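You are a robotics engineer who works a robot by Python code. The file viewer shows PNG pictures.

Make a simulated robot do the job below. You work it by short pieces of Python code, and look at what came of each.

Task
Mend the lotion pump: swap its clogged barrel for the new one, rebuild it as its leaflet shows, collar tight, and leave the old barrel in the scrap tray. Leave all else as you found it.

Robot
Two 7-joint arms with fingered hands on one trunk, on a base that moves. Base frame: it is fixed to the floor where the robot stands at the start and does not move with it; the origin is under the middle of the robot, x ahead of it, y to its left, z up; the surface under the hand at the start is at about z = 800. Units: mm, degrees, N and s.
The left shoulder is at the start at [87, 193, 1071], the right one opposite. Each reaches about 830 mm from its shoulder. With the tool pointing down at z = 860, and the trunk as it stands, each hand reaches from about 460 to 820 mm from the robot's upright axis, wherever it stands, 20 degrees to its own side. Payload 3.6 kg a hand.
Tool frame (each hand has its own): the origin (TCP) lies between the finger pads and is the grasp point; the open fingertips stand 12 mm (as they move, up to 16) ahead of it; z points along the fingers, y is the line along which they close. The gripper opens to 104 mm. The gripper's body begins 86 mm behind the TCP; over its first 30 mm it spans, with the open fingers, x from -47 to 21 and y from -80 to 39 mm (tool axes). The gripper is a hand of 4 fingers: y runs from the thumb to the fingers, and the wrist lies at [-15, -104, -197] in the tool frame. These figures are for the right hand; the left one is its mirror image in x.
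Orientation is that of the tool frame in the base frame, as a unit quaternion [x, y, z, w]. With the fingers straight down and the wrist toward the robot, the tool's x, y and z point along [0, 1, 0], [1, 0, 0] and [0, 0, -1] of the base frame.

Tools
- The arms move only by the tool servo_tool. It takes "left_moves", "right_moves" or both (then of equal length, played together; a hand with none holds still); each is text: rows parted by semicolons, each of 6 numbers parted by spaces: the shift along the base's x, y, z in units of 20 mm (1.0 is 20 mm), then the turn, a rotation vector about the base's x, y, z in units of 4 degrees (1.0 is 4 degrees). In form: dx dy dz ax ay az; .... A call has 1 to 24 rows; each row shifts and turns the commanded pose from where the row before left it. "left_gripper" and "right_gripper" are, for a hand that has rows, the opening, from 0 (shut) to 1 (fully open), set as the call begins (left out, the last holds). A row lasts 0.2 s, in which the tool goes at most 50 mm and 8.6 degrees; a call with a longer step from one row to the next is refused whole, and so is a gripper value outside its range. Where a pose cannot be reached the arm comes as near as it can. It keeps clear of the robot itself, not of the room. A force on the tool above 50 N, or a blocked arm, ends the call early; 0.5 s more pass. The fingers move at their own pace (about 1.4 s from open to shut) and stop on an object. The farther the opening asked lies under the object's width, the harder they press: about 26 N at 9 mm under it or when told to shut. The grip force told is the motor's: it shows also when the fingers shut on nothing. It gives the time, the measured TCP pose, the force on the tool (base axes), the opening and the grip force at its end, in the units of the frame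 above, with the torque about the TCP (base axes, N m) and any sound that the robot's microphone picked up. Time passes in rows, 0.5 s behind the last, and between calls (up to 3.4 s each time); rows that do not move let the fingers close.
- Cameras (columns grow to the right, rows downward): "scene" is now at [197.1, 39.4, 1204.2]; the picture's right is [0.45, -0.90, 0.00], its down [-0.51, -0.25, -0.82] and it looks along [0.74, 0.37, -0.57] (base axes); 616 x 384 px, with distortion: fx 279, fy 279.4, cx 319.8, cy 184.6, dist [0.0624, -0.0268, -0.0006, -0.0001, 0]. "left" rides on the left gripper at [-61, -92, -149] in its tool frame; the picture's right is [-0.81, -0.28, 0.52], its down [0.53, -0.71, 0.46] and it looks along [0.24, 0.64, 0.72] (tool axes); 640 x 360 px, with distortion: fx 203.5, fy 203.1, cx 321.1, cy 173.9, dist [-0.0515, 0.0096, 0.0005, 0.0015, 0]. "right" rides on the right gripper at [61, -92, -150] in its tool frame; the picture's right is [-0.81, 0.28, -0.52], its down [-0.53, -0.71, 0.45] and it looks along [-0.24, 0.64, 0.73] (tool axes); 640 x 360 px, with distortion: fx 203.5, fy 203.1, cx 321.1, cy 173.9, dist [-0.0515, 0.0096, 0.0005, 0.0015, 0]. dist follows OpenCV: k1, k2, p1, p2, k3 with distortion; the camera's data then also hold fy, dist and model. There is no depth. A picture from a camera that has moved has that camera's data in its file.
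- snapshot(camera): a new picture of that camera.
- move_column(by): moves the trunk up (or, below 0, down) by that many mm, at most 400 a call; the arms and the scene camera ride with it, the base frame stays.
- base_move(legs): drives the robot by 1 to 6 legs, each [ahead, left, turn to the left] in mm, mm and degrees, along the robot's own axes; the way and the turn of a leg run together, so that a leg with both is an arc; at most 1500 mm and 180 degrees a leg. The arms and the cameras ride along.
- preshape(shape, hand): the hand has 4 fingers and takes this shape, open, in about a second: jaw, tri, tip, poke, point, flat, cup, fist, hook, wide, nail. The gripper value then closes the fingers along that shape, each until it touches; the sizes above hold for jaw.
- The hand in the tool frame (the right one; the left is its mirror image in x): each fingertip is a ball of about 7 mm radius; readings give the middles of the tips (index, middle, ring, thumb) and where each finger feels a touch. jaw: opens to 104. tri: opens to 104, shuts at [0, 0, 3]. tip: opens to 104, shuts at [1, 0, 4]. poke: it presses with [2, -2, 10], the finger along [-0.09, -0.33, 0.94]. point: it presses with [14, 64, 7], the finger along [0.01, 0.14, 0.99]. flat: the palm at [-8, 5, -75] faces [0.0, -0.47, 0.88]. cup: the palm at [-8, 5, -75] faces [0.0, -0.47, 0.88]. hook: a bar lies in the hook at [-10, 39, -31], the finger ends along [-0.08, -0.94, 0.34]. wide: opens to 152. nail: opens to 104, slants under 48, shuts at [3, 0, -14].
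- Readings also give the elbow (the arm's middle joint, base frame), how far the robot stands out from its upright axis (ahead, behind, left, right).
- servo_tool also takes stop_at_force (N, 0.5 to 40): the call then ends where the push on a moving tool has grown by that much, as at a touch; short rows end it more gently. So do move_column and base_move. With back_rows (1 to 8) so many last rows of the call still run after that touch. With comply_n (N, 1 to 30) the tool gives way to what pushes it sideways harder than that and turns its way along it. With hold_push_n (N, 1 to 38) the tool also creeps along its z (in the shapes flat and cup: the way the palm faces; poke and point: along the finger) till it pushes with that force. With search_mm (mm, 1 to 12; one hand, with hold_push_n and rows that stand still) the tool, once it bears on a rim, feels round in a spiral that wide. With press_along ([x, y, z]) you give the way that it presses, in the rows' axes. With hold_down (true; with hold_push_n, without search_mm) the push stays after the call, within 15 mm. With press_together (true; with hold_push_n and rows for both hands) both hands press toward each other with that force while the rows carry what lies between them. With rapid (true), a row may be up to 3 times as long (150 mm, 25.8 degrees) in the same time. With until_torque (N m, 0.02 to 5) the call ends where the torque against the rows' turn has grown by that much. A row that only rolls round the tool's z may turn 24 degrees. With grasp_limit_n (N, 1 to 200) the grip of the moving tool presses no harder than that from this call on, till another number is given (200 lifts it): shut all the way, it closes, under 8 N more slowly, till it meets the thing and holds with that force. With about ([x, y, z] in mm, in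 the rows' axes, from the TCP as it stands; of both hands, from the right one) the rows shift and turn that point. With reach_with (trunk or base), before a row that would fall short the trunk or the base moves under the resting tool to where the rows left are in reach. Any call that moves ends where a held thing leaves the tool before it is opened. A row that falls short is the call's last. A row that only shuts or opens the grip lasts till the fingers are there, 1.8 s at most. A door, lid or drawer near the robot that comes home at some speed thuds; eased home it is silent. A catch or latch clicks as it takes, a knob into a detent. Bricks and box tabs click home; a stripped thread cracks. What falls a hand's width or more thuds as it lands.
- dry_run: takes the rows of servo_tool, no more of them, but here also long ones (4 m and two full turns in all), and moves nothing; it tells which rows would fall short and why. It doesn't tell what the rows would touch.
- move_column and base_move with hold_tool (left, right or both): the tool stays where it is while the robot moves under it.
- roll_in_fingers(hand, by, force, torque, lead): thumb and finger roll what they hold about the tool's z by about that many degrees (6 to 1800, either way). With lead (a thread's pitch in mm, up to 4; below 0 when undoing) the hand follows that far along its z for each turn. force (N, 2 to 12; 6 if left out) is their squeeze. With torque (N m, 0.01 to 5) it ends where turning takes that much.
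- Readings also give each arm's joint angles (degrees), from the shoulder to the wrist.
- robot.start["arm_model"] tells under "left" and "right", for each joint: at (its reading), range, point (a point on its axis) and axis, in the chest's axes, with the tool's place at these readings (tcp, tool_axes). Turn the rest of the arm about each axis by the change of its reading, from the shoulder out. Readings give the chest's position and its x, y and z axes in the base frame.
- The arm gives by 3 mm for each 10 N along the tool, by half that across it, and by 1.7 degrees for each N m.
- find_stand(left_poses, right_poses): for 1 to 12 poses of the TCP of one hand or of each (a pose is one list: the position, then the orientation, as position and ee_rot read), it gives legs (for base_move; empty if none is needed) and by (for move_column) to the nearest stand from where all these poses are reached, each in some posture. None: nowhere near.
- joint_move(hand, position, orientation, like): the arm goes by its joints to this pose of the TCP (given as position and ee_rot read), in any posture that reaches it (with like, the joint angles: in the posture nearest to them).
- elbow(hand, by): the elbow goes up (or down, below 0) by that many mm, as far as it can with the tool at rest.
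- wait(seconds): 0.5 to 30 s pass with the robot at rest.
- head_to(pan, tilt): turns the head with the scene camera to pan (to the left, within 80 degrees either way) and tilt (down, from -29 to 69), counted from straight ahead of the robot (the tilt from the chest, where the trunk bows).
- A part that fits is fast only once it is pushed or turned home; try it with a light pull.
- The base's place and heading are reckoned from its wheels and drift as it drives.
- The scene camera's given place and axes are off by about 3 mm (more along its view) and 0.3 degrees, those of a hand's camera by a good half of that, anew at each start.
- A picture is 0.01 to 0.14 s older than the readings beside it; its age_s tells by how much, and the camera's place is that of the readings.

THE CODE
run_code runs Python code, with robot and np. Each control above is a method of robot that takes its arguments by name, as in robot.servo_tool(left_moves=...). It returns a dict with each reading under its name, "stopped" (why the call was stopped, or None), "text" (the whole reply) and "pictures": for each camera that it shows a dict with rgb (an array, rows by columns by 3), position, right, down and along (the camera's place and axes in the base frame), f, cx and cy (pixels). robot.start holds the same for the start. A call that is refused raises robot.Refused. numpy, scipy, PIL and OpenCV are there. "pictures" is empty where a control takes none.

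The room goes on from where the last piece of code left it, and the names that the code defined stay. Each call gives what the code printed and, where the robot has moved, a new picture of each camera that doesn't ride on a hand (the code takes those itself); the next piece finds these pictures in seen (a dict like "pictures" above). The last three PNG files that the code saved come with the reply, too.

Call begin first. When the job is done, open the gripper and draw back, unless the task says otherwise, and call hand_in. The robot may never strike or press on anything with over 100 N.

Request:
begin()

```text
The code runs in /workdir/runs/start0.
clock: 0.0
left_position: [460.6, 348.2, 1036.7]
left_ee_rot: [0.707, 0.707, 0.0, -0.001]
left_force: [-1.1, 0.4, 0.0]
left_ft_torque: [0.02, 0.02, -0.02]
left_opening: 103.8
left_gripper_force: 0.0
left_shape: jaw
left_fingertips: [[-6.4, 57.8, 2.6], [10.5, 59.6, 3.6], [28.5, 59.5, -0.2], [0.0, -58.6, 2.9]]
left_joint angles: [86.7, 69.0, -8.6, 118.3, 75.3, -106.1, 30.6]
left_elbow: [194.7, 481.6, 1020.7]
right_position: [575.7, -108.4, 1054.9]
right_ee_rot: [0.707, 0.707, 0.001, 0.001]
right_force: [0.6, -0.7, -0.6]
right_ft_torque: [-0.05, 0.04, 0.0]
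right_opening: 103.6
right_gripper_force: 0.0
right_shape: jaw
right_fingertips: [[6.0, 58.1, 2.5], [-11.0, 59.1, 4.5], [-27.8, 58.9, 0.1], [-0.1, -58.7, 2.0]]
right_joint angles: [126.4, 33.0, -58.4, 100.2, -117.2, 104.3, -124.4]
right_elbow: [360.6, -342.3, 1097.2]
trunk travel left (down, up): [-300.0, 236.0]
robot x, y, heading: [-2.6, 0.7, -0.1]
stands out: [651.0, 284.0, 558.0, 417.0]
chest position: [69.7, -0.5, 1081.6]
chest axes: [[0.8266, 0.0, -0.5628], [0.0, 1.0, 0.0], [0.5628, 0.0, 0.8266]]
head pan, tilt: [26.5, 34.4]
at 0 s; pictures: scene
```

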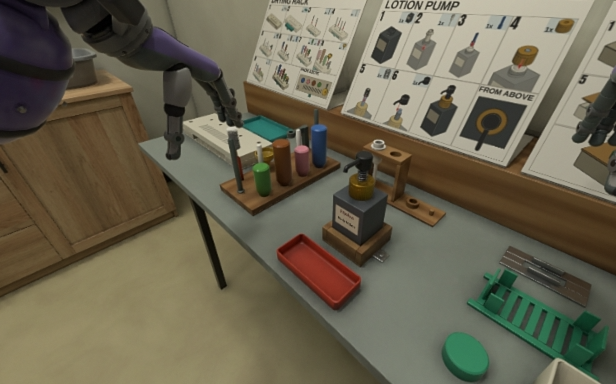

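```python
from PIL import Image
import cv2
print(robot.start.keys())
print(robot.start['arm_model'])
print({k:v for k,v in robot.start['pictures']['scene'].items() if k!='rgb'})
def save(p,name,crop=None,s=2):
    im=Image.fromarray(p['rgb'].astype(np.uint8))
    if crop: im=im.crop(crop)
    im=im.resize((int(im.width*s),int(im.height*s)),Image.LANCZOS)
    im.save(name)
save(robot.start['pictures']['scene'],'a.png',s=2.5)
r=robot.snapshot(camera='left');print(r.keys())
save(r['pictures']['left'],'l.png')
r=robot.snapshot(camera='right')
save(r['pictures']['right'],'r.png')
```

```text
dict_keys(['stopped', 'text', 'clock', 'left_position', 'left_ee_rot', 'left_force', 'left_ft_torque', 'left_opening', 'left_gripper_force', 'left_shape', 'left_fingertips', 'left_joint angles', 'left_elbow', 'right_position', 'right_ee_rot', 'right_force', 'right_ft_torque', 'right_opening', 'right_gripper_force', 'right_shape', 'right_fingertips', 'right_joint angles', 'right_elbow', 'trunk travel left (down, up)', 'robot x, y, heading', 'stands out', 'chest position', 'chest axes', 'head pan, tilt', 'pictures', 'arm_model'])
{'left': {'at': [86.71, 68.97, -8.6, 118.28, 75.32, -106.11, 30.63], 'range': [[-66.0, 170.0], [-23.0, 147.0], [-147.0, 147.0], [2.0, 144.0], [-164.0, 164.0], [-115.0, 115.0], [-172.0, 172.0]], 'point': [[20.0, 124.6, 0.0], [20.0, 192.6, 0.0], [53.5, 280.0, -1.9], [137.5, 482.3, 22.1], [149.7, 460.4, 115.5], [150.3, 364.5, 286.3], [202.4, 364.5, 268.6]], 'axis': [[0.0, -1.0, 0.0], [0.0575, 0.0, 0.9983], [-0.3582, -0.9334, 0.0206], [0.9128, -0.3548, -0.2024], [-0.0031, 0.4895, -0.872], [-0.1638, -0.8605, -0.4824], [-0.9469, 0.0, 0.3215]], 'slides': [False, False, False, False, False, False, False], 'tcp': [347.6, 349.5, 182.0], 'tool_axes': [[0.0, 1.0, 0.0], [0.8266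, 0.0, 0.5628], [0.5628, 0.0, -0.8266]]}, 'right': {'at': [126.41, 33.0, -58.36, 100.22, -117.2, 104.33, -124.43], 'range': [[-66.0, 170.0], [-23.0, 147.0], [-147.0, 147.0], [2.0, 144.0], [-164.0, 164.0], [-115.0, 115.0], [-172.0, 172.0]], 'point': [[20.0, -124.6, 0.0], [20.0, -192.6, 0.0], [83.2, -243.6, 46.6], [232.4, -341.7, 175.7], [246.6, -280.0, 248.7], [235.1, -123.4, 365.8], [287.2, -123.4, 348.2]], 'axis': [[0.0, -1.0, 0.0], [0.5936, 0.0, -0.8047], [0.6749, -0.5446, 0.4979], [-0.7353, -0.4399, 0.5156], [-0.059, 0.7993, 0.598], [-0.2644, 0.5651, -0.7815], [0.9472, 0.0, -0.3205]], 'slides': [False, False, False, False, False, False, False], 'tcp': [432.5, -108.4, 261.7], 'tool_axes': [[-0.0001, 1.0, -0.0002], [0.8261, 0.0002, 0.5636], [0.5636, -0.0001, -0.8261]]}}
{'position': array([ 197.1,   39.4, 1204.2]), 'right': array([ 0.4459, -0.8951,  0.    ]), 'down': array([-0.5061, -0.2521, -0.8248]), 'along': array([ 0.7383,  0.3678, -0.5654]), 'f': 279.0, 'cx': 319.8, 'cy': 184.6, 'fy': 279.4, 'dist': array([ 0.0624, -0.0268, -0.0006, -0.0001,  0.    ]), 'model': 'radial', 'age_s': 0.094}
dict_keys(['stopped', 'text', 'taken', 'pictures'])
at 0 s; pictures: a.png, l.png, r.png
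```

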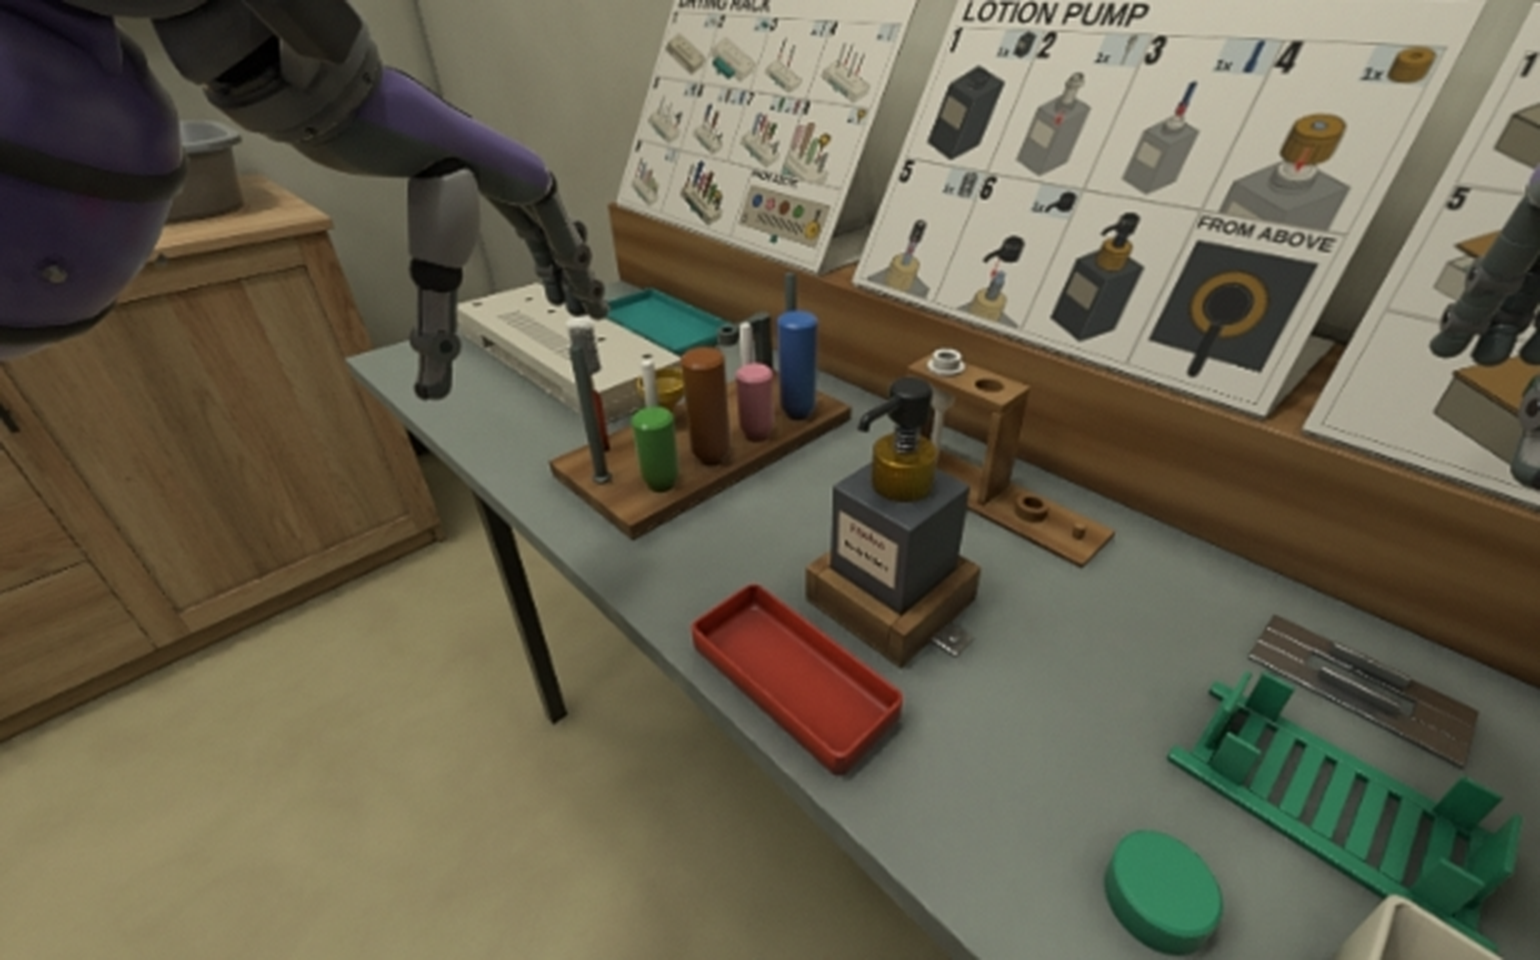

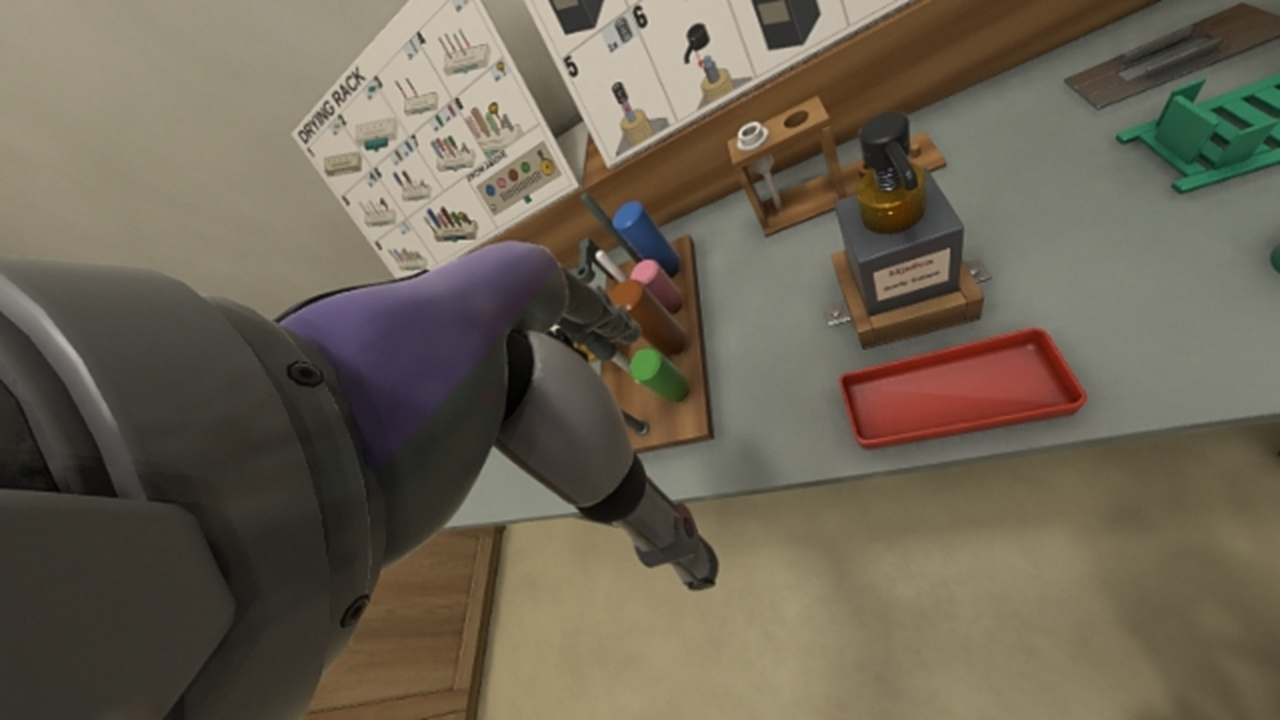

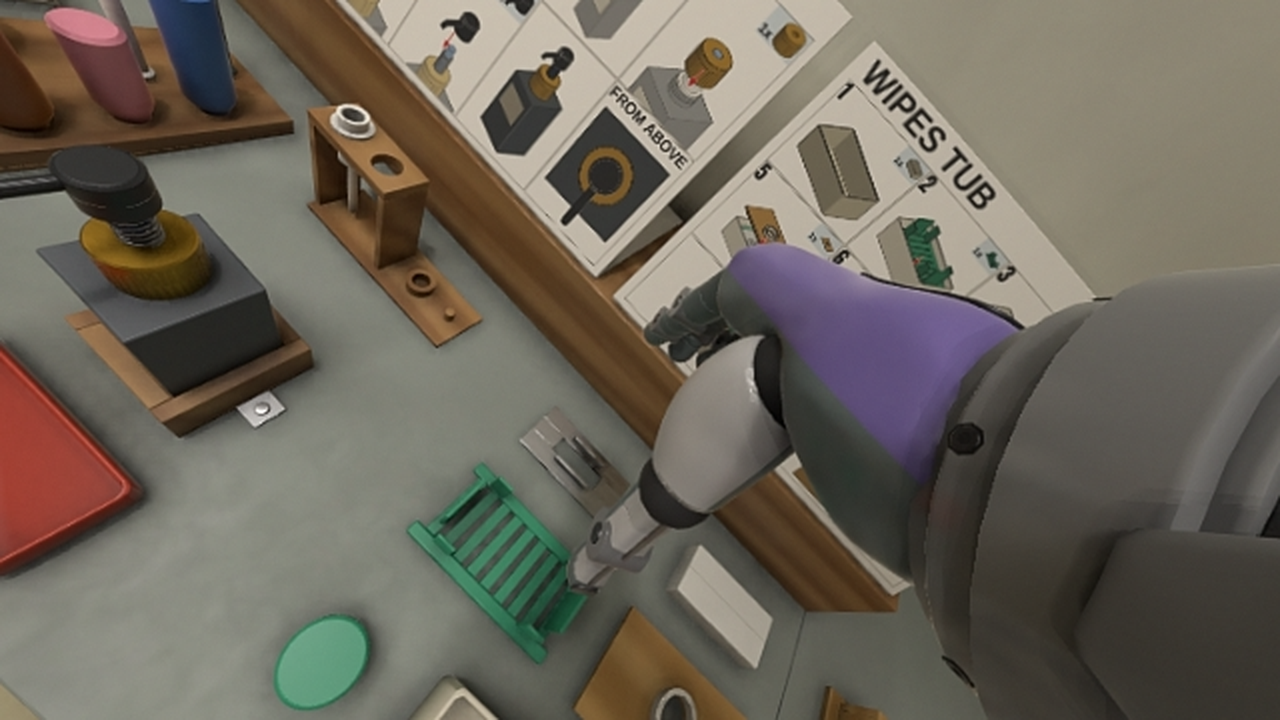

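```python
from scipy.spatial.transform import Rotation as Rot
def K(p): return np.array([[p['f'],0,p['cx']],[0,p.get('fy',p['f']),p['cy']],[0,0,1.]])
def ray(p,u,v):
    x=cv2.undistortPoints(np.array([[[u,v]]],float),K(p),np.array(p['dist'],float))[0,0]
    d=x[0]*np.array(p['right'])+x[1]*np.array(p['down'])+np.array(p['along'])
    return np.array(p['position'],float),d/np.linalg.norm(d)
def onz(p,u,v,z):
    o,d=ray(p,u,v);return o+d*(z-o[2])/d[2]
def proj(p,P):
    P=np.atleast_2d(np.array(P,float))-np.array(p['position'])
    C=P@np.array([p['right'],p['down'],p['along']]).T
    uv,_=cv2.projectPoints(C,np.zeros(3),np.zeros(3),K(p),np.array(p['dist'],float))
    return uv[:,0,:]
def tri(obs):
    A=np.zeros((3,3));b=np.zeros(3);R=[]
    for p,u,v in obs:
        o,d=ray(p,u,v);M=np.eye(3)-np.outer(d,d);A+=M;b+=M@o;R.append((o,M))
    X=np.linalg.solve(A,b)
    return X,[round(float(np.linalg.norm(M@(X-o))),1) for o,M in R]
S0=robot.start['pictures']['scene']
L0=robot.snapshot(camera='left')['pictures']['left']
R0=robot.snapshot(camera='right')['pictures']['right']
print('head top',tri([(S0,911/2.5,388/2.5),(L0,884/2,129/2),(R0,96/2,168/2)]))
print('barrel top',tri([(S0,946/2.5,357/2.5),(L0,751/2,131/2),(R0,352/2,116/2)]))
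print('empty hole',tri([(S0,989/2.5,384/2.5),(L0,796/2,119/2),(R0,387/2,164/2)]))
print('ring',tri([(S0,1032/2.5,502/2.5),(R0,421/2,280/2)]))
print('peg',tri([(S0,1079/2.5,527/2.5),(R0,450/2,313/2)]))
print('screw',tri([(S0,953/2.5,638/2.5),(R0,261/2,408/2)]))
r=robot.head_to(pan=15,tilt=15)
print(r['text'])
S1=r['pictures']['scene']
save(S1,'a.png',s=2.5)
```

```text
head top (array([582.27282748, 152.23009915, 990.70911396]), [0.6, 0.2, 0.5])
barrel top (array([769.93204251, 176.43013477, 925.37298754]), [0.9, 0.6, 0.8])
empty hole (array([757.54569938, 133.31647208, 913.41968375]), [0.3, 0.5, 0.4])
ring (array([739.05509089,  74.66674071, 815.95776399]), [0.8, 0.8])
peg (array([724.91366751,  31.71454334, 813.2477443 ]), [1.1, 1.1])
screw (array([564.32015063,  95.4421993 , 803.65821515]), [0.3, 0.3])
clock: 1.2
left_position: [460.6, 348.2, 1036.7]
left_ee_rot: [0.707, 0.707, 0.0, -0.001]
left_force: [0.5, -0.1, -0.5]
left_ft_torque: [0.01, -0.02, 0.0]
left_opening: 103.8
left_gripper_force: 0.3
left_shape: jaw
left_fingertips: [[-6.4, 57.8, 2.6], [10.5, 59.6, 3.6], [28.5, 59.5, -0.2], [0.0, -58.6, 2.9]]
left_joint angles: [86.7, 69.0, -8.6, 118.3, 75.3, -106.1, 30.6]
left_elbow: [194.7, 481.6, 1020.7]
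right_position: [575.7, -108.4, 1054.9]
right_ee_rot: [0.707, 0.707, 0.001, 0.001]
right_force: [-0.4, -1.1, -0.4]
right_ft_torque: [-0.01, 0.01, -0.01]
right_opening: 103.6
right_gripper_force: 0.0
right_shape: jaw
right_fingertips: [[6.0, 58.1, 2.5], [-11.0, 59.1, 4.5], [-27.8, 58.9, 0.1], [-0.1, -58.7, 2.0]]
right_joint angles: [126.4, 33.0, -58.4, 100.2, -117.2, 104.3, -124.4]
right_elbow: [360.6, -342.3, 1097.2]
trunk travel left (down, up): [-300.0, 236.0]
robot x, y, heading: [-2.6, 0.7, -0.1]
stands out: [651.0, 284.0, 558.0, 417.0]
chest position: [69.7, -0.5, 1081.6]
chest axes: [[0.8266, 0.0, -0.5628], [0.0, 1.0, 0.0], [0.5628, 0.0, 0.8266]]
head pan, tilt: [15.1, 15.1]
Traceback (most recent call last):
  File "code2", line 32, in <module>
    S1=r['pictures']['scene']
       ~~~~~~~~~~~~~^^^^^^^^^
KeyError: 'scene'
at 1 s; pictures: scene
```

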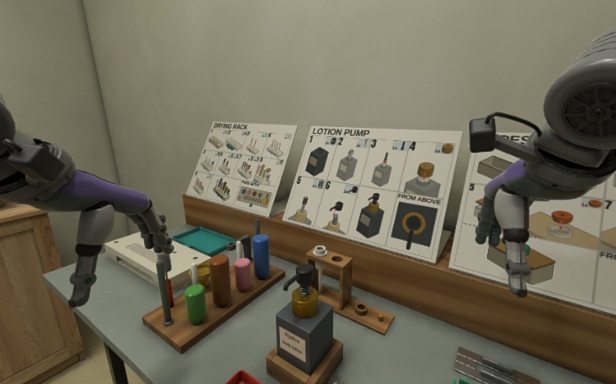

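```python
S1=seen['scene']
save(S1,'a.png',crop=(280,115,470,270),s=7)
print('leaflet BL',tri([(S0,855/2.5,283/2.5),(L0,609/2,167/2)]))
print('leaflet BR',tri([(S0,1270/2.5,413/2.5),(R0,599/2,277/2)]))
print('leaflet TR',tri([(S1,462,131),(R0,852/2,16/2)]))
for uv in [(348,360),(965,955)]: print(onz(S0,uv[0]/2.5,uv[1]/2.5,800))
for uv in [(694,628),(755,586),(900,700),(840,762)]: print('tray',onz(S0,uv[0]/2.5,uv[1]/2.5,818))
```

```text
leaflet BL (array([916.35148414, 327.27268296, 920.45828899]), [0.3, 0.3])
leaflet BR (array([778.35864182, -73.99427513, 926.11363853]), [1.2, 1.2])
leaflet TR (array([ 934.82304382, -120.54441355, 1185.33911623]), [2.0, 2.0])
[672.87171174 914.47855631 800.        ]
[372.57357249  34.61566395 800.        ]
tray [476.68831858 264.03745594 818.        ]
tray [533.26366252 245.44577113 818.        ]
tray [485.27640461 109.93285541 818.        ]
tray [428.08888439 127.41329577 818.        ]
at 1 s; pictures: a.png
```

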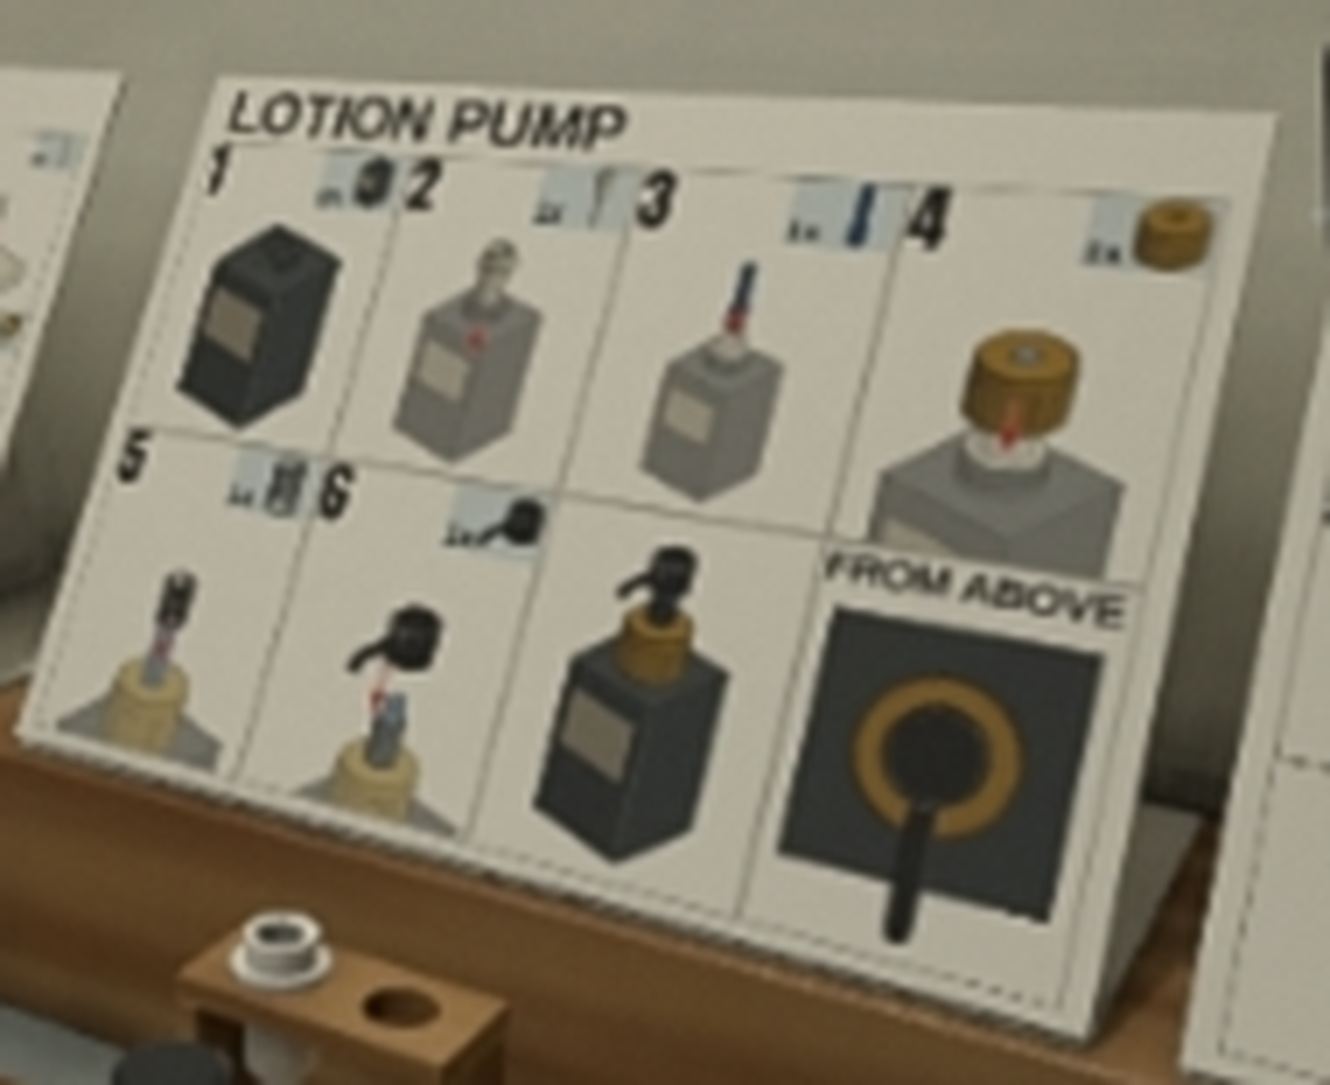

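```python
import re
ST={}
def upd(r):
    for k,v in r.items():
        if k not in('pictures','text'): ST[k]=v
    return r
upd(robot.start)
def pose(h): return np.array(ST[h+'_position'],float),Rot.from_quat(ST[h+'_ee_rot'])
def show(h,r=None):
    p,R=pose(h)
    print(h,'t',ST['clock'],'p',p,'z',R.apply([0,0,1]).round(3),'y',R.apply([0,1,0]).round(3),'F',ST[h+'_force'],'T',ST[h+'_ft_torque'],'op',ST[h+'_opening'],'gf',ST[h+'_gripper_force'],'J',ST[h+'_joint angles'],'stop',ST.get('stopped'))
def rows(d,rv,n):
    return ';'.join([' '.join('%.5f'%x for x in list(np.array(d)/20/n)+list(np.array(rv)/4/n))]*n)
def plan(h,P=None,R=None,step=25,astep=6,nmin=1):
    p,R0_=pose(h)
    d=np.zeros(3) if P is None else np.array(P,float)-p
    rv=np.zeros(3) if R is None else (R*R0_.inv()).as_rotvec(degrees=True)
    n=int(max(nmin,np.ceil(np.linalg.norm(d)/step),np.ceil(np.linalg.norm(rv)/astep)))
    return d,rv,n
def dry(h,P=None,R=None):
    d,rv,n=plan(h,P,R);n=min(n,24)
    r=robot.dry_run(**{h+'_moves':rows(d,rv,n)});print(r['text']);return r
def go(h,P=None,R=None,step=25,astep=6,g=None,nmin=1,quiet=False,**kw):
    d,rv,n=plan(h,P,R,step,astep,nmin)
    k=int(np.ceil(n/24));m=int(np.ceil(n/k))
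    for i in range(k):
        a={h+'_moves':rows(d/k,rv/k,m)}
        if g is not None:a[h+'_gripper']=g
        r=upd(robot.servo_tool(**a,**kw))
        if r['stopped']:break
    if not quiet: show(h)
    return r
Rdown=Rot.from_matrix(np.array([[0,1,0],[1,0,0],[0,0,-1.]]).T)
def Rz(a): return Rot.from_euler('z',a,degrees=True)
def down(yaw): return Rz(yaw)*Rdown
def snap(c): return robot.snapshot(camera=c)['pictures'][c]
nb=np.array([0.946,-0.323,0]);nb/=np.linalg.norm(nb);tb=np.array([-nb[1],nb[0],0])
q=lambda R:list(R.as_quat())
for h in['left','right']:
  for yaw in [-109,-64,-19,26,71]:
    poses=[[582,152,1060]+q(down(yaw)),[582,152,920]+q(down(yaw)),[770,176,925]+q(down(yaw)),[770,176,1060]+q(down(yaw)),[725,32,820]+q(down(yaw)),[481,187,850]+q(down(yaw))]
    r=robot.find_stand(**{h+'_poses':poses});print(h,yaw,r['text'])
```

```text
left -109 legs: [[300.0, -75.0, 0.0]]
by: 100.0
left -64 legs: [[225.0, -75.0, 0.0]]
by: 100.0
left -19 legs: [[150.0, -150.0, 0.0], [0.0, 0.0, -15.0]]
by: 0.0
left 26 legs: [[150.0, -75.0, 0.0], [0.0, 0.0, -15.0]]
by: 200.0
left 71 legs: [[150.0, -150.0, 0.0], [0.0, 0.0, -30.0]]
by: 200.0
right -109 legs: [[375.0, 150.0, 0.0]]
by: 100.0
right -64 legs: [[225.0, 225.0, 0.0]]
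by: 100.0
right -19 legs: [[150.0, 150.0, 0.0], [0.0, 0.0, 15.0]]
by: 0.0
right 26 legs: [[225.0, 75.0, 0.0]]
by: 100.0
right 71 legs: [[300.0, 0.0, 0.0]]
by: 100.0
at 1 s; pictures: scene
```

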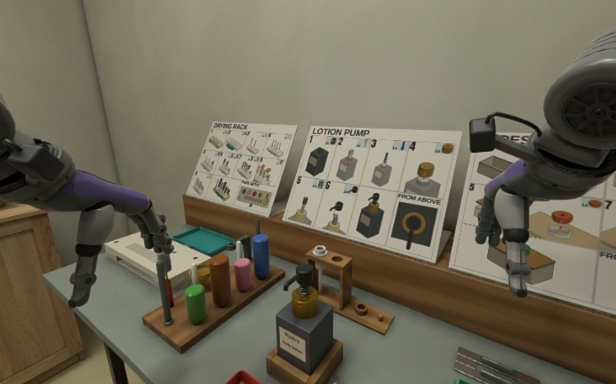

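```python
r=upd(robot.head_to(pan=0,tilt=69))
p=snap('scene');save(p,'a.png');print({k:v for k,v in p.items() if k!='rgb'})
r=upd(robot.head_to(pan=-50,tilt=50))
p=snap('scene');save(p,'b.png');print({k:v for k,v in p.items() if k!='rgb'})
r=upd(robot.head_to(pan=15,tilt=35))
```

```text
{'position': array([ 174. ,   -0. , 1159.7]), 'right': array([-0.0013, -1.    ,  0.    ]), 'down': array([-0.9314,  0.0012, -0.3639]), 'along': array([ 3.639e-01, -5.000e-04, -9.314e-01]), 'f': 279.0, 'cx': 319.8, 'cy': 184.6, 'fy': 279.4, 'dist': array([ 0.0624, -0.0268, -0.0006, -0.0001,  0.    ]), 'model': 'radial', 'age_s': 0.112}
{'position': array([ 167.3,  -59. , 1181.5]), 'right': array([-0.7669, -0.6417,  0.    ]), 'down': array([-0.4919,  0.5879, -0.6422]), 'along': array([ 0.4121, -0.4925, -0.7666]), 'f': 279.0, 'cx': 319.8, 'cy': 184.6, 'fy': 279.4, 'dist': array([ 0.0624, -0.0268, -0.0006, -0.0001,  0.    ]), 'model': 'radial', 'age_s': 0.088}
at 6 s; pictures: scene, a.png, b.png
```

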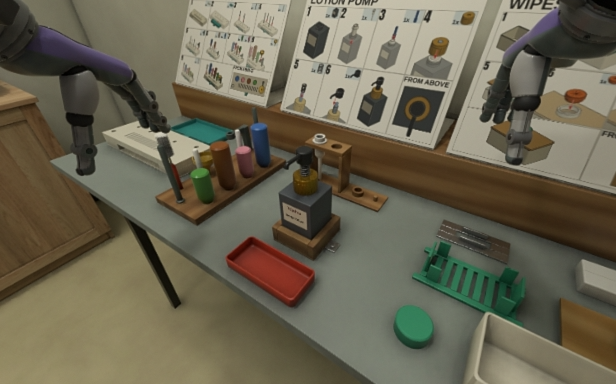

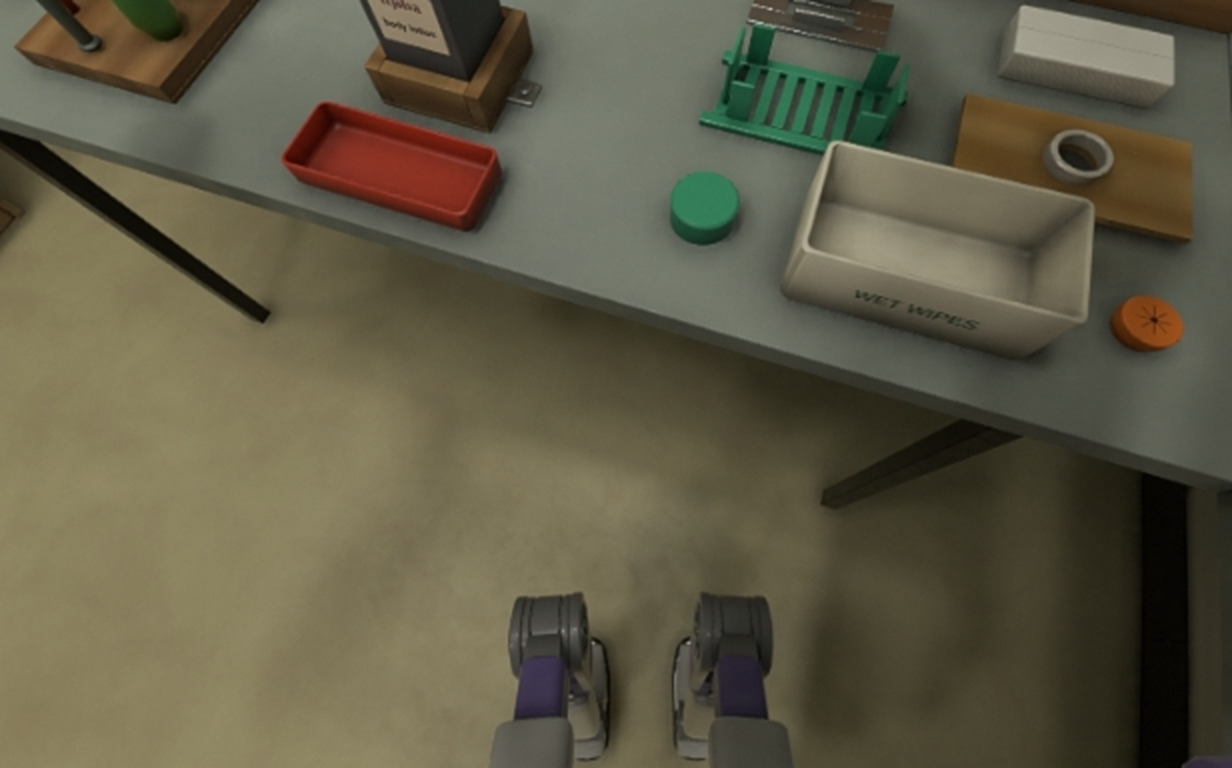

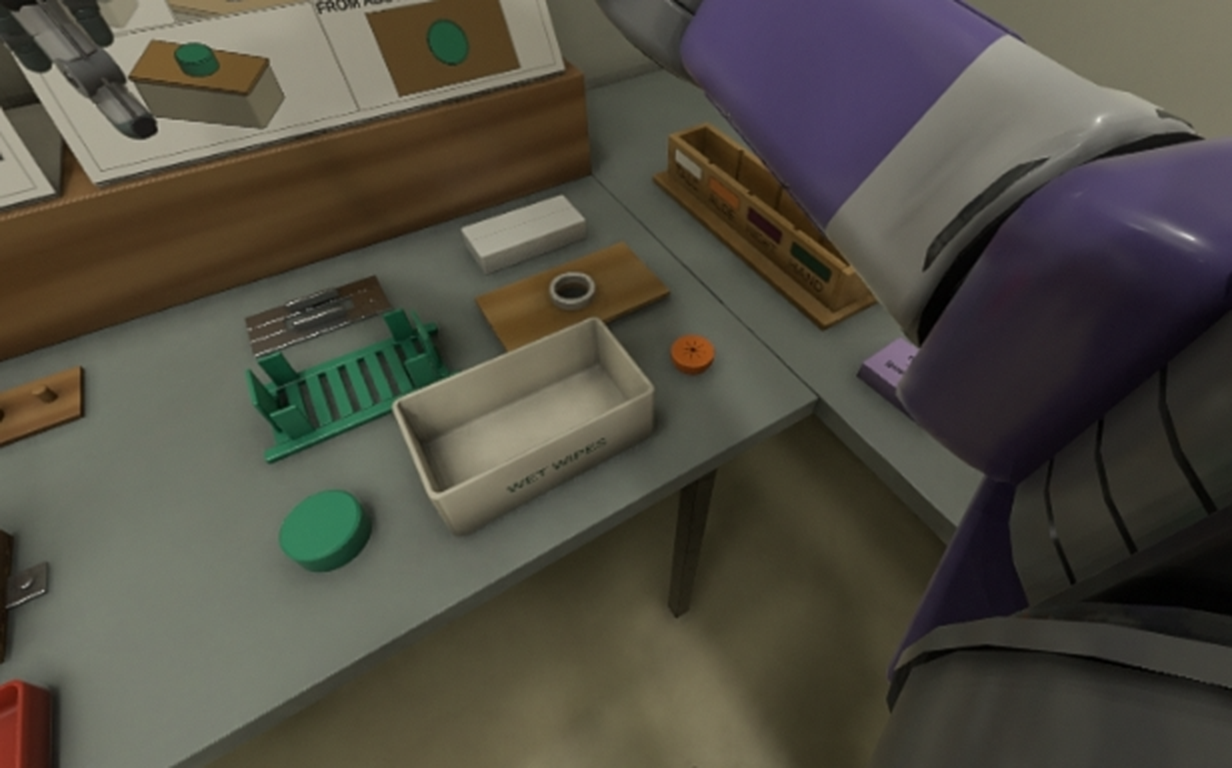

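```python
AM=robot.start['arm_model']
def fk_chest(h,J,full=False):
    m=AM[h];R=np.eye(3);t=np.zeros(3);pts=[]
    for a0,pt,ax,j in zip(m['at'],m['point'],m['axis'],J):
        ax=np.array(ax)/np.linalg.norm(ax);pt=np.array(pt)
        pts.append(R@pt+t)
        Rj=Rot.from_rotvec(ax*np.radians(j-a0)).as_matrix()
        t=R@(pt-Rj@pt)+t;R=R@Rj
    P=R@np.array(m['tcp'])+t;A=R@np.array(m['tool_axes']).T
    return (P,A,np.array(pts)) if full else (P,A)
def chest(): return np.array(ST['chest position']),np.array(ST['chest axes']).T
def fk(h,J,ch=None):
    c,C=ch or chest();P,A,pts=fk_chest(h,J,True);return c+C@P,C@A,c+pts@C.T
for by in [100,100]:
    r=upd(robot.move_column(by=by))
    print(ST['chest position'],ST['chest axes'],ST['trunk travel left (down, up)'],ST['stands out'],r['stopped'])
    for h in['left','right']:
        show(h);print(fk(h,ST[h+'_joint angles'])[0])
    print(snap('scene')['position'])
```

```text
[52.3, 1.4, 1176.9] [[0.881, 0.0, -0.4731], [0.0, 1.0, -0.0001], [0.4731, 0.0, 0.881]] [-400.0, 136.0] [651.0, 260.0, 552.0, 419.0] None
left t 8.0 p [ 459.9  349.9 1135.6] z [-0.003  0.003 -1.   ] y [ 1.     0.001 -0.003] F [-0.2, -0.4, -0.4] T [-0.03, 0.02, 0.0] op 103.8 gf 0.0 J [85.3, 66.8, -13.2, 115.0, 73.2, -106.5, 29.3] stop None
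[ 458.77418425  351.36758227 1136.01627063]
right t 8.0 p [ 575.7 -108.  1153.6] z [-0.001 -0.001 -1.   ] y [ 1.     0.001 -0.001] F [0.6, 0.0, 0.2] T [-0.02, 0.04, -0.01] op 103.6 gf 0.1 J [126.3, 33.9, -66.8, 95.8, -113.0, 98.1, -124.7] stop None
[ 573.82737959 -107.48870503 1153.20947153]
[ 180.3   23.  1302.6]
[14.4, -0.1, 1282.2] [[0.965, 0.0, -0.2623], [0.0, 1.0, 0.0], [0.2623, 0.0, 0.965]] [-500.0, 36.0] [652.0, 260.0, 539.0, 406.0] None
left t 9.7 p [ 460.2  349.7 1233.1] z [-0.003  0.003 -1.   ] y [ 1.     0.001 -0.003] F [0.6, -0.1, 0.8] T [0.0, -0.02, -0.04] op 103.8 gf 0.0 J [75.1, 61.7, -18.4, 108.6, 67.1, -104.5, 25.8] stop None
[ 462.07859851  349.32820781 1232.55153603]
right t 9.7 p [ 576.4 -108.6 1251.7] z [-0.003 -0.003 -1.   ] y [ 1.     0.001 -0.003] F [-0.1, -0.5, 0.9] T [0.01, -0.03, 0.0] op 103.6 gf 0.2 J [116.1, 31.7, -74.2, 86.6, -111.9, 90.2, -128.4] stop None
[ 576.71173181 -108.53291779 1251.15277725]
[ 126.8   23.  1417.2]
at 10 s; pictures: scene
```

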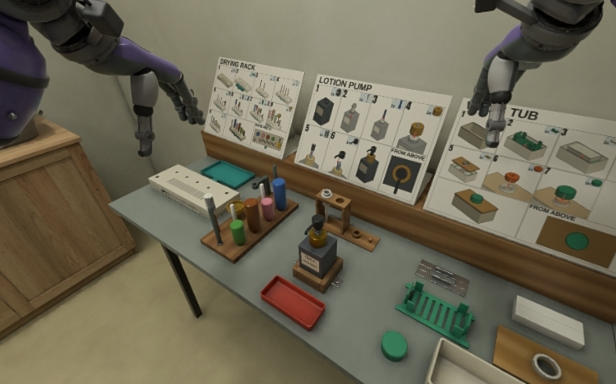

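```python
from scipy.optimize import least_squares
def rodr(ax,a):
    x,y,z=ax;Kx=np.array([[0,-z,y],[z,0,-x],[-y,x,0]]);return np.eye(3)+np.sin(a)*Kx+(1-np.cos(a))*Kx@Kx
MM={h:(np.array(AM[h]['at']),np.array(AM[h]['point']),np.array([np.array(a)/np.linalg.norm(a) for a in AM[h]['axis']]),np.array(AM[h]['tcp']),np.array(AM[h]['tool_axes']).T,np.array(AM[h]['range'])) for h in AM}
def fkj(h,J):
    at,pt,ax,tcp,A0,rg=MM[h];R=np.eye(3);t=np.zeros(3);ps=[];xs=[]
    for i in range(7):
        ps.append(R@pt[i]+t);xs.append(R@ax[i])
        Rj=rodr(ax[i],np.radians(J[i]-at[i]));t=R@(pt[i]-Rj@pt[i])+t;R=R@Rj
    P=R@tcp+t;ps=np.array(ps);xs=np.array(xs)
    return P,R@A0,np.vstack([np.cross(xs,P-ps).T/200,xs.T])
def ik(h,P,R,ch,J0,it=60):
    c,C=ch;Pt=C.T@(np.array(P)-c);At=C.T@R.as_matrix();rg=MM[h][5];J=np.array(J0,float)
    mid=rg.mean(1);half=(rg[:,1]-rg[:,0])/2
    for k in range(it):
        p,A,Jc=fkj(h,J)
        e=np.r_[(Pt-p)/200,cv2.Rodrigues(At@A.T)[0].ravel()]
        Jp=Jc.T@np.linalg.inv(Jc@Jc.T+1e-3*np.eye(6))
        u=(J-mid)/half
        dq=Jp@e+((np.eye(7)-Jp@Jc)@(-0.3*u**5) if k<it-8 else 0)
        m=np.abs(dq).max()
        if m>0.4:dq*=0.4/m
        J=np.clip(J+np.degrees(dq),rg[:,0],rg[:,1])
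    err=np.linalg.norm(e)*200
    return J,err,np.minimum(J-rg[:,0],rg[:,1]-J).min()
def chs(lvl):
    d={0:(69.7,1081.6,34.25),100:(52.3,1176.9,28.2),200:(14.4,1282.2,15.2)}[lvl]
    return np.array([d[0],0,d[1]]),Rot.from_euler('y',d[2],degrees=True).as_matrix()
seeds={'left':[[86.7,69,-8.6,118,75,-106,30],[60,40,-20,80,60,-80,30],[100,60,40,80,20,-60,0]],'right':[[126,33,-58,100,-117,104,-124],[86.7,69,-8.6,118,75,-106,30],[86.7,69,8.6,118,-75,106,-30],[86.7,69,-8.6,118,-75,106,-30]]}
print(MM['left'][2][:2],MM['right'][2][:2])
import time;t0=time.time()
h='left'
for lvl in[0,100,200]:
 for px in[400,460]:
  for py in [0,100,200]:
    out=[]
    for name,P in [('pump',[px,py,930]),('pumphi',[px,py,1060]),('bar',[px+170,py+83,925]),('barhi',[px+170,py+83,1060]),('peg',[px+174,py-68,825]),('tray',[px-106,py,850])]:
        s=''
        for yaw in[-90,-45,0,45]:
            best=-1
            for sd in seeds[h][:2]:
                J,e,m=ik(h,P,down(yaw),chs(lvl),sd,40)
                if e<2:best=max(best,m)
            s+='%3d'%best
        out.append(name+s)
    print(lvl,px,py,' | '.join(out))
print(time.time()-t0)
```

```text
[[ 0.         -1.          0.        ]
 [ 0.05750261  0.          0.99834536]] [[ 0.         -1.          0.        ]
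 [ 0.59362878  0.         -0.80473901]]
0 400 0 pump 22  7  8 12 | pumphi 30 19 13  3 | bar 30 40 27 13 | barhi 20 30 21  7 | peg 35 41 27 14 | tray  0 -1 -1 -1
0 400 100 pump 20  3 -1  8 | pumphi 25 15 10  1 | bar 25 39 30 13 | barhi 14 28 21  7 | peg 37 44 28 15 | tray -1 -1 -1 -1
0 400 200 pump 24  6 -1  0 | pumphi 19 18  8 -1 | bar 18 37 34 15 | barhi  6 25 23  7 | peg 33 43 32 15 | tray  1 -1 -1 -1
0 460 0 pump 36 19 18 12 | pumphi 28 29 16  4 | bar 26 40 30 15 | barhi 14 30 23 10 | peg 23 34 29 12 | tray 11 -1  0  3
0 460 100 pump 34 15  9 10 | pumphi 24 26 15  3 | bar 20 38 32 16 | barhi  7 28 24 10 | peg 34 47 33 15 | tray  8 -1 -1  0
0 460 200 pump 29 18  7  7 | pumphi 18 27 16  0 | bar 12 35 35 18 | barhi -1 24 25 11 | peg 29 45 36 16 | tray 13 -1 -1 -1
100 400 0 pump 25 10 10 15 | pumphi 27 12 12 13 | bar 35 45 31 16 | barhi 27 38 28 14 | peg 29 37 30 14 | tray  8 -1  0  0
100 400 100 pump 23  5  0 11 | pumphi 25  8  2 10 | bar 30 45 35 16 | barhi 22 37 30 14 | peg 41 50 34 12 | tray  5 -1 -1  0
100 400 200 pump 27  9 -1  2 | pumphi 28 11  0  5 | bar 23 43 38 19 | barhi 15 34 32 15 | peg 37 52 39 13 | tray 10 -1 -1 -1
100 460 0 pump 40 22 21 15 | pumphi 35 25 23 13 | bar 30 46 35 17 | barhi 22 38 30 16 | peg -1 29 24  2 | tray 20  6  8  6
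100 460 100 pump 37 18 12 13 | pumphi 32 21 14 11 | bar 25 44 38 18 | barhi 15 36 32 16 | peg 21 42 39 20 | tray 17  2 -1  6
100 460 200 pump 34 21 10 11 | pumphi 26 24 12  8 | bar -1 42 42 22 | barhi -1 32 34 18 | peg 22 52 44 20 | tray 21  5 -1 -1
200 400 0 pump 40 24 18  8 | pumphi 33 17 16 18 | bar 38 51 40 17 | barhi 31 45 33 18 | peg -1 26 21 -1 | tray 28 17 19  9
200 400 100 pump 38 20 14  5 | pumphi 31 13  6 15 | bar 32 53 45 20 | barhi 26 43 36 18 | peg -1 39 36 21 | tray 25 13  9 18
200 400 200 pump 41 23 12  6 | pumphi 34 16  4  9 | bar 10 50 52 26 | barhi 18 41 40 21 | peg -1 48 47 30 | tray 29 16  7 11
200 460 0 pump 46 37 25  9 | pumphi 40 30 26 17 | bar -1 42 41 27 | barhi -1 45 37 19 | peg -1 -1 -1 -1 | tray 40 26 25 10
200 460 100 pump 42 34 26  8 | pumphi 37 26 19 16 | bar -1 49 50 28 | barhi -1 43 39 20 | peg -1 21 27 -1 | tray 37 22 17 18
200 460 200 pump 38 36 25 11 | pumphi 32 29 17 14 | bar -1 39 54 33 | barhi -1 39 42 23 | peg -1 27 39 25 | tray 41 25 15 15
24.72583031654358
at 10 s; pictures: none, as the robot has not moved
```

```python
r=upd(robot.base_move(legs=[[0,0,-18.8],[52,350,0]]))
print(r['text'])
r=upd(robot.head_to(pan=0,tilt=45))
```

```text
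clock: 14.8
left_position: [715.3, 496.2, 1236.9]
left_ee_rot: [0.814, 0.58, 0.001, 0.002]
left_force: [-0.7, 1.1, -0.5]
left_ft_torque: [-0.02, -0.01, -0.02]
left_opening: 103.8
left_gripper_force: 0.1
left_shape: jaw
left_fingertips: [[-6.4, 57.8, 2.6], [10.5, 59.6, 3.6], [28.5, 59.5, -0.2], [0.0, -58.6, 2.9]]
left_joint angles: [75.3, 61.8, -18.2, 108.7, 67.3, -104.6, 25.9]
left_elbow: [489.0, 694.8, 1224.8]
right_position: [673.0, 26.7, 1255.5]
right_ee_rot: [0.814, 0.58, -0.001, 0.001]
right_force: [-0.7, -0.7, 0.0]
right_ft_torque: [0.03, 0.03, -0.01]
right_opening: 103.8
right_gripper_force: 0.1
right_shape: jaw
right_fingertips: [[6.0, 58.1, 2.5], [-11.0, 59.1, 4.5], [-27.8, 58.9, 0.1], [-0.1, -58.7, 2.0]]
right_joint angles: [116.3, 31.7, -74.1, 86.8, -111.9, 90.3, -128.3]
right_elbow: [344.8, -97.4, 1337.5]
trunk travel left (down, up): [-500.0, 36.0]
robot x, y, heading: [164.9, 317.3, -19.2]
stands out: [651.0, 260.0, 540.0, 406.0]
chest position: [177.9, 313.8, 1283.9]
chest axes: [[0.9118, -0.3166, -0.2615], [0.3279, 0.9447, -0.0002], [0.2471, -0.0856, 0.9652]]
head pan, tilt: [15.1, 35.1]
at 16 s; pictures: scene
```

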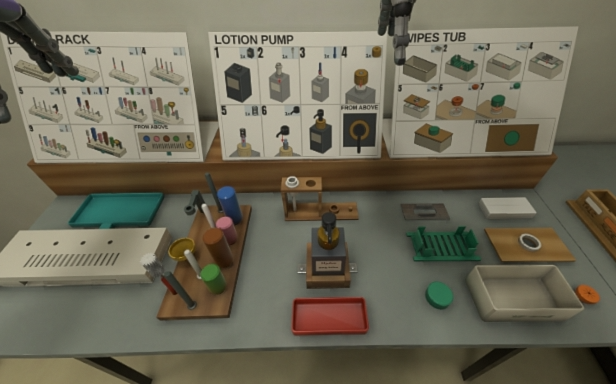

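```python
WO=np.array([164.9,317.3,0]);WR=Rz(-18.9)
def toW(P): return WR.inv().apply(np.array(P,float)-WO)
def toB(P): return WR.apply(np.array(P,float))+WO
def pose(h): return toW(ST[h+'_position']),WR.inv()*Rot.from_quat(ST[h+'_ee_rot'])
def camW(p):
    p=dict(p);p['position']=toW(p['position'])
    for k in('right','down','along'):p[k]=WR.inv().apply(np.array(p[k],float))
    return p
def snap(c): return camW(robot.snapshot(camera=c)['pictures'][c])
def rows(d,rv,n):
    d=WR.apply(np.array(d,float));rv=WR.apply(np.array(rv,float))
    return ';'.join([' '.join('%.5f'%x for x in list(d/20/n)+list(rv/4/n))]*n)
def FW(h): return WR.inv().apply(ST[h+'_force'])
def TW(h): return WR.inv().apply(ST[h+'_ft_torque'])
np.set_printoptions(suppress=True,precision=3,linewidth=200)
def show(h,r=None):
    p,R=pose(h)
    print(h,'t',ST['clock'],'p',p.round(1),'z',R.apply([0,0,1]).round(3),'y',R.apply([0,1,0]).round(3),'F',FW(h).round(1),'T',TW(h).round(2),'op',ST[h+'_opening'],'gf',ST[h+'_gripper_force'],'J',np.round(ST[h+'_joint angles']).astype(int),'stop',ST.get('stopped'))
def chest(): return toW(ST['chest position']),WR.inv().as_matrix()@np.array(ST['chest axes']).T
CAM={'right':(np.array([61,-92,-150.]),np.array([[-0.81,0.28,-0.52],[-0.53,-0.71,0.45],[-0.24,0.64,0.73]])),
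     'left':(np.array([-61,-92,-149.]),np.array([[-0.81,-0.28,0.52],[0.53,-0.71,0.46],[0.24,0.64,0.72]]))}
for h in CAM:
    p=snap(h);P,R=pose(h)
    CAM[h]=(R.inv().apply(p['position']-P),R.inv().apply(np.array([p['right'],p['down'],p['along']])))
    print(CAM[h])
def look(h,C,T,Rn,uv=None):
    if uv is None: uv=(220,174) if h=='right' else (420,174)
    o,A=CAM[h];v=A.T@np.array([(uv[0]-321)/203.5,(uv[1]-174)/203.,1]);v/=np.linalg.norm(v)
    d=np.array(T,float)-C;d/=np.linalg.norm(d);a=Rn.apply(v);ax=np.cross(a,d)
    R=Rot.from_rotvec(ax/np.linalg.norm(ax)*np.arccos(a@d))*Rn
    return np.array(C,float)-R.apply(o),R
r=upd(robot.move_column(by=-80))
show('left');show('right')
P,R=look('right',[540,40,1150],[770,30,1050],down(-20),uv=(230,170))
print(P,R.apply([0,0,1]),R.apply([0,1,0]))
dry('right',P,R)
```

```text
(array([  59.771,  -92.922, -148.301]), array([[-0.811,  0.276, -0.517],
       [-0.534, -0.711,  0.457],
       [-0.242,  0.646,  0.724]]))
(array([ -60.618,  -92.667, -149.169]), array([[-0.809, -0.277,  0.518],
       [ 0.534, -0.714,  0.453],
       [ 0.244,  0.643,  0.726]]))
left t 17.5 p [ 461.3  348.3 1159.8] z [ 0.002  0.003 -1.   ] y [ 1.    -0.004  0.002] F [-0.3 -0.4  0.2] T [-0.    0.04 -0.02] op 103.8 gf 0.1 J [  83   64  -11  114   71 -108   28] stop None
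right t 17.5 p [ 574.8 -111.1 1177.4] z [ 0.004 -0.001 -1.   ] y [ 1.    -0.003  0.004] F [-0.4  0.2 -0.4] T [ 0.    0.   -0.01] op 103.8 gf 0.0 J [ 126   34  -70   95 -112   96 -125] stop None
[ 683.93   -45.941 1071.906] [ 0.591 -0.002 -0.806] [ 0.766 -0.309  0.563]
every row is in reach
right fingertips at the last pose, as now bent (base frame): [[839.0, 26.0, 1100.0], [831.0, 11.0, 1097.0], [819.0, -2.0, 1097.0], [762.0, 85.0, 1034.0]]
at 18 s; pictures: scene
```

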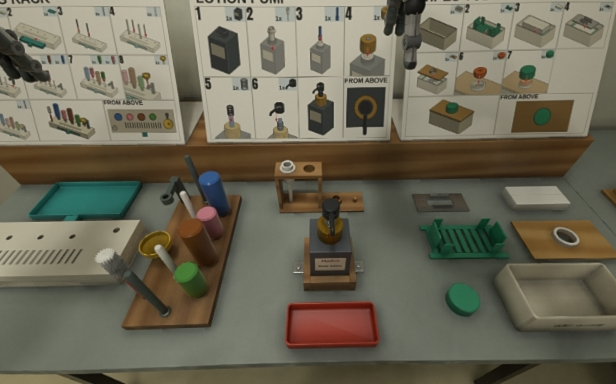

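```python
go('right',P,R)
p=snap('right');save(p,'a.png',crop=(40,30,380,300),s=4)
```

```text
right t 19.4 p [ 682.8  -41.7 1069. ] z [ 0.59  -0.004 -0.807] y [ 0.768 -0.305  0.563] F [ 0.1 -0.8  0.1] T [-0.01 -0.   -0.01] op 103.8 gf 0.0 J [ 114   23  -91   94 -165   83  -80] stop None
at 19 s; pictures: scene, a.png
```

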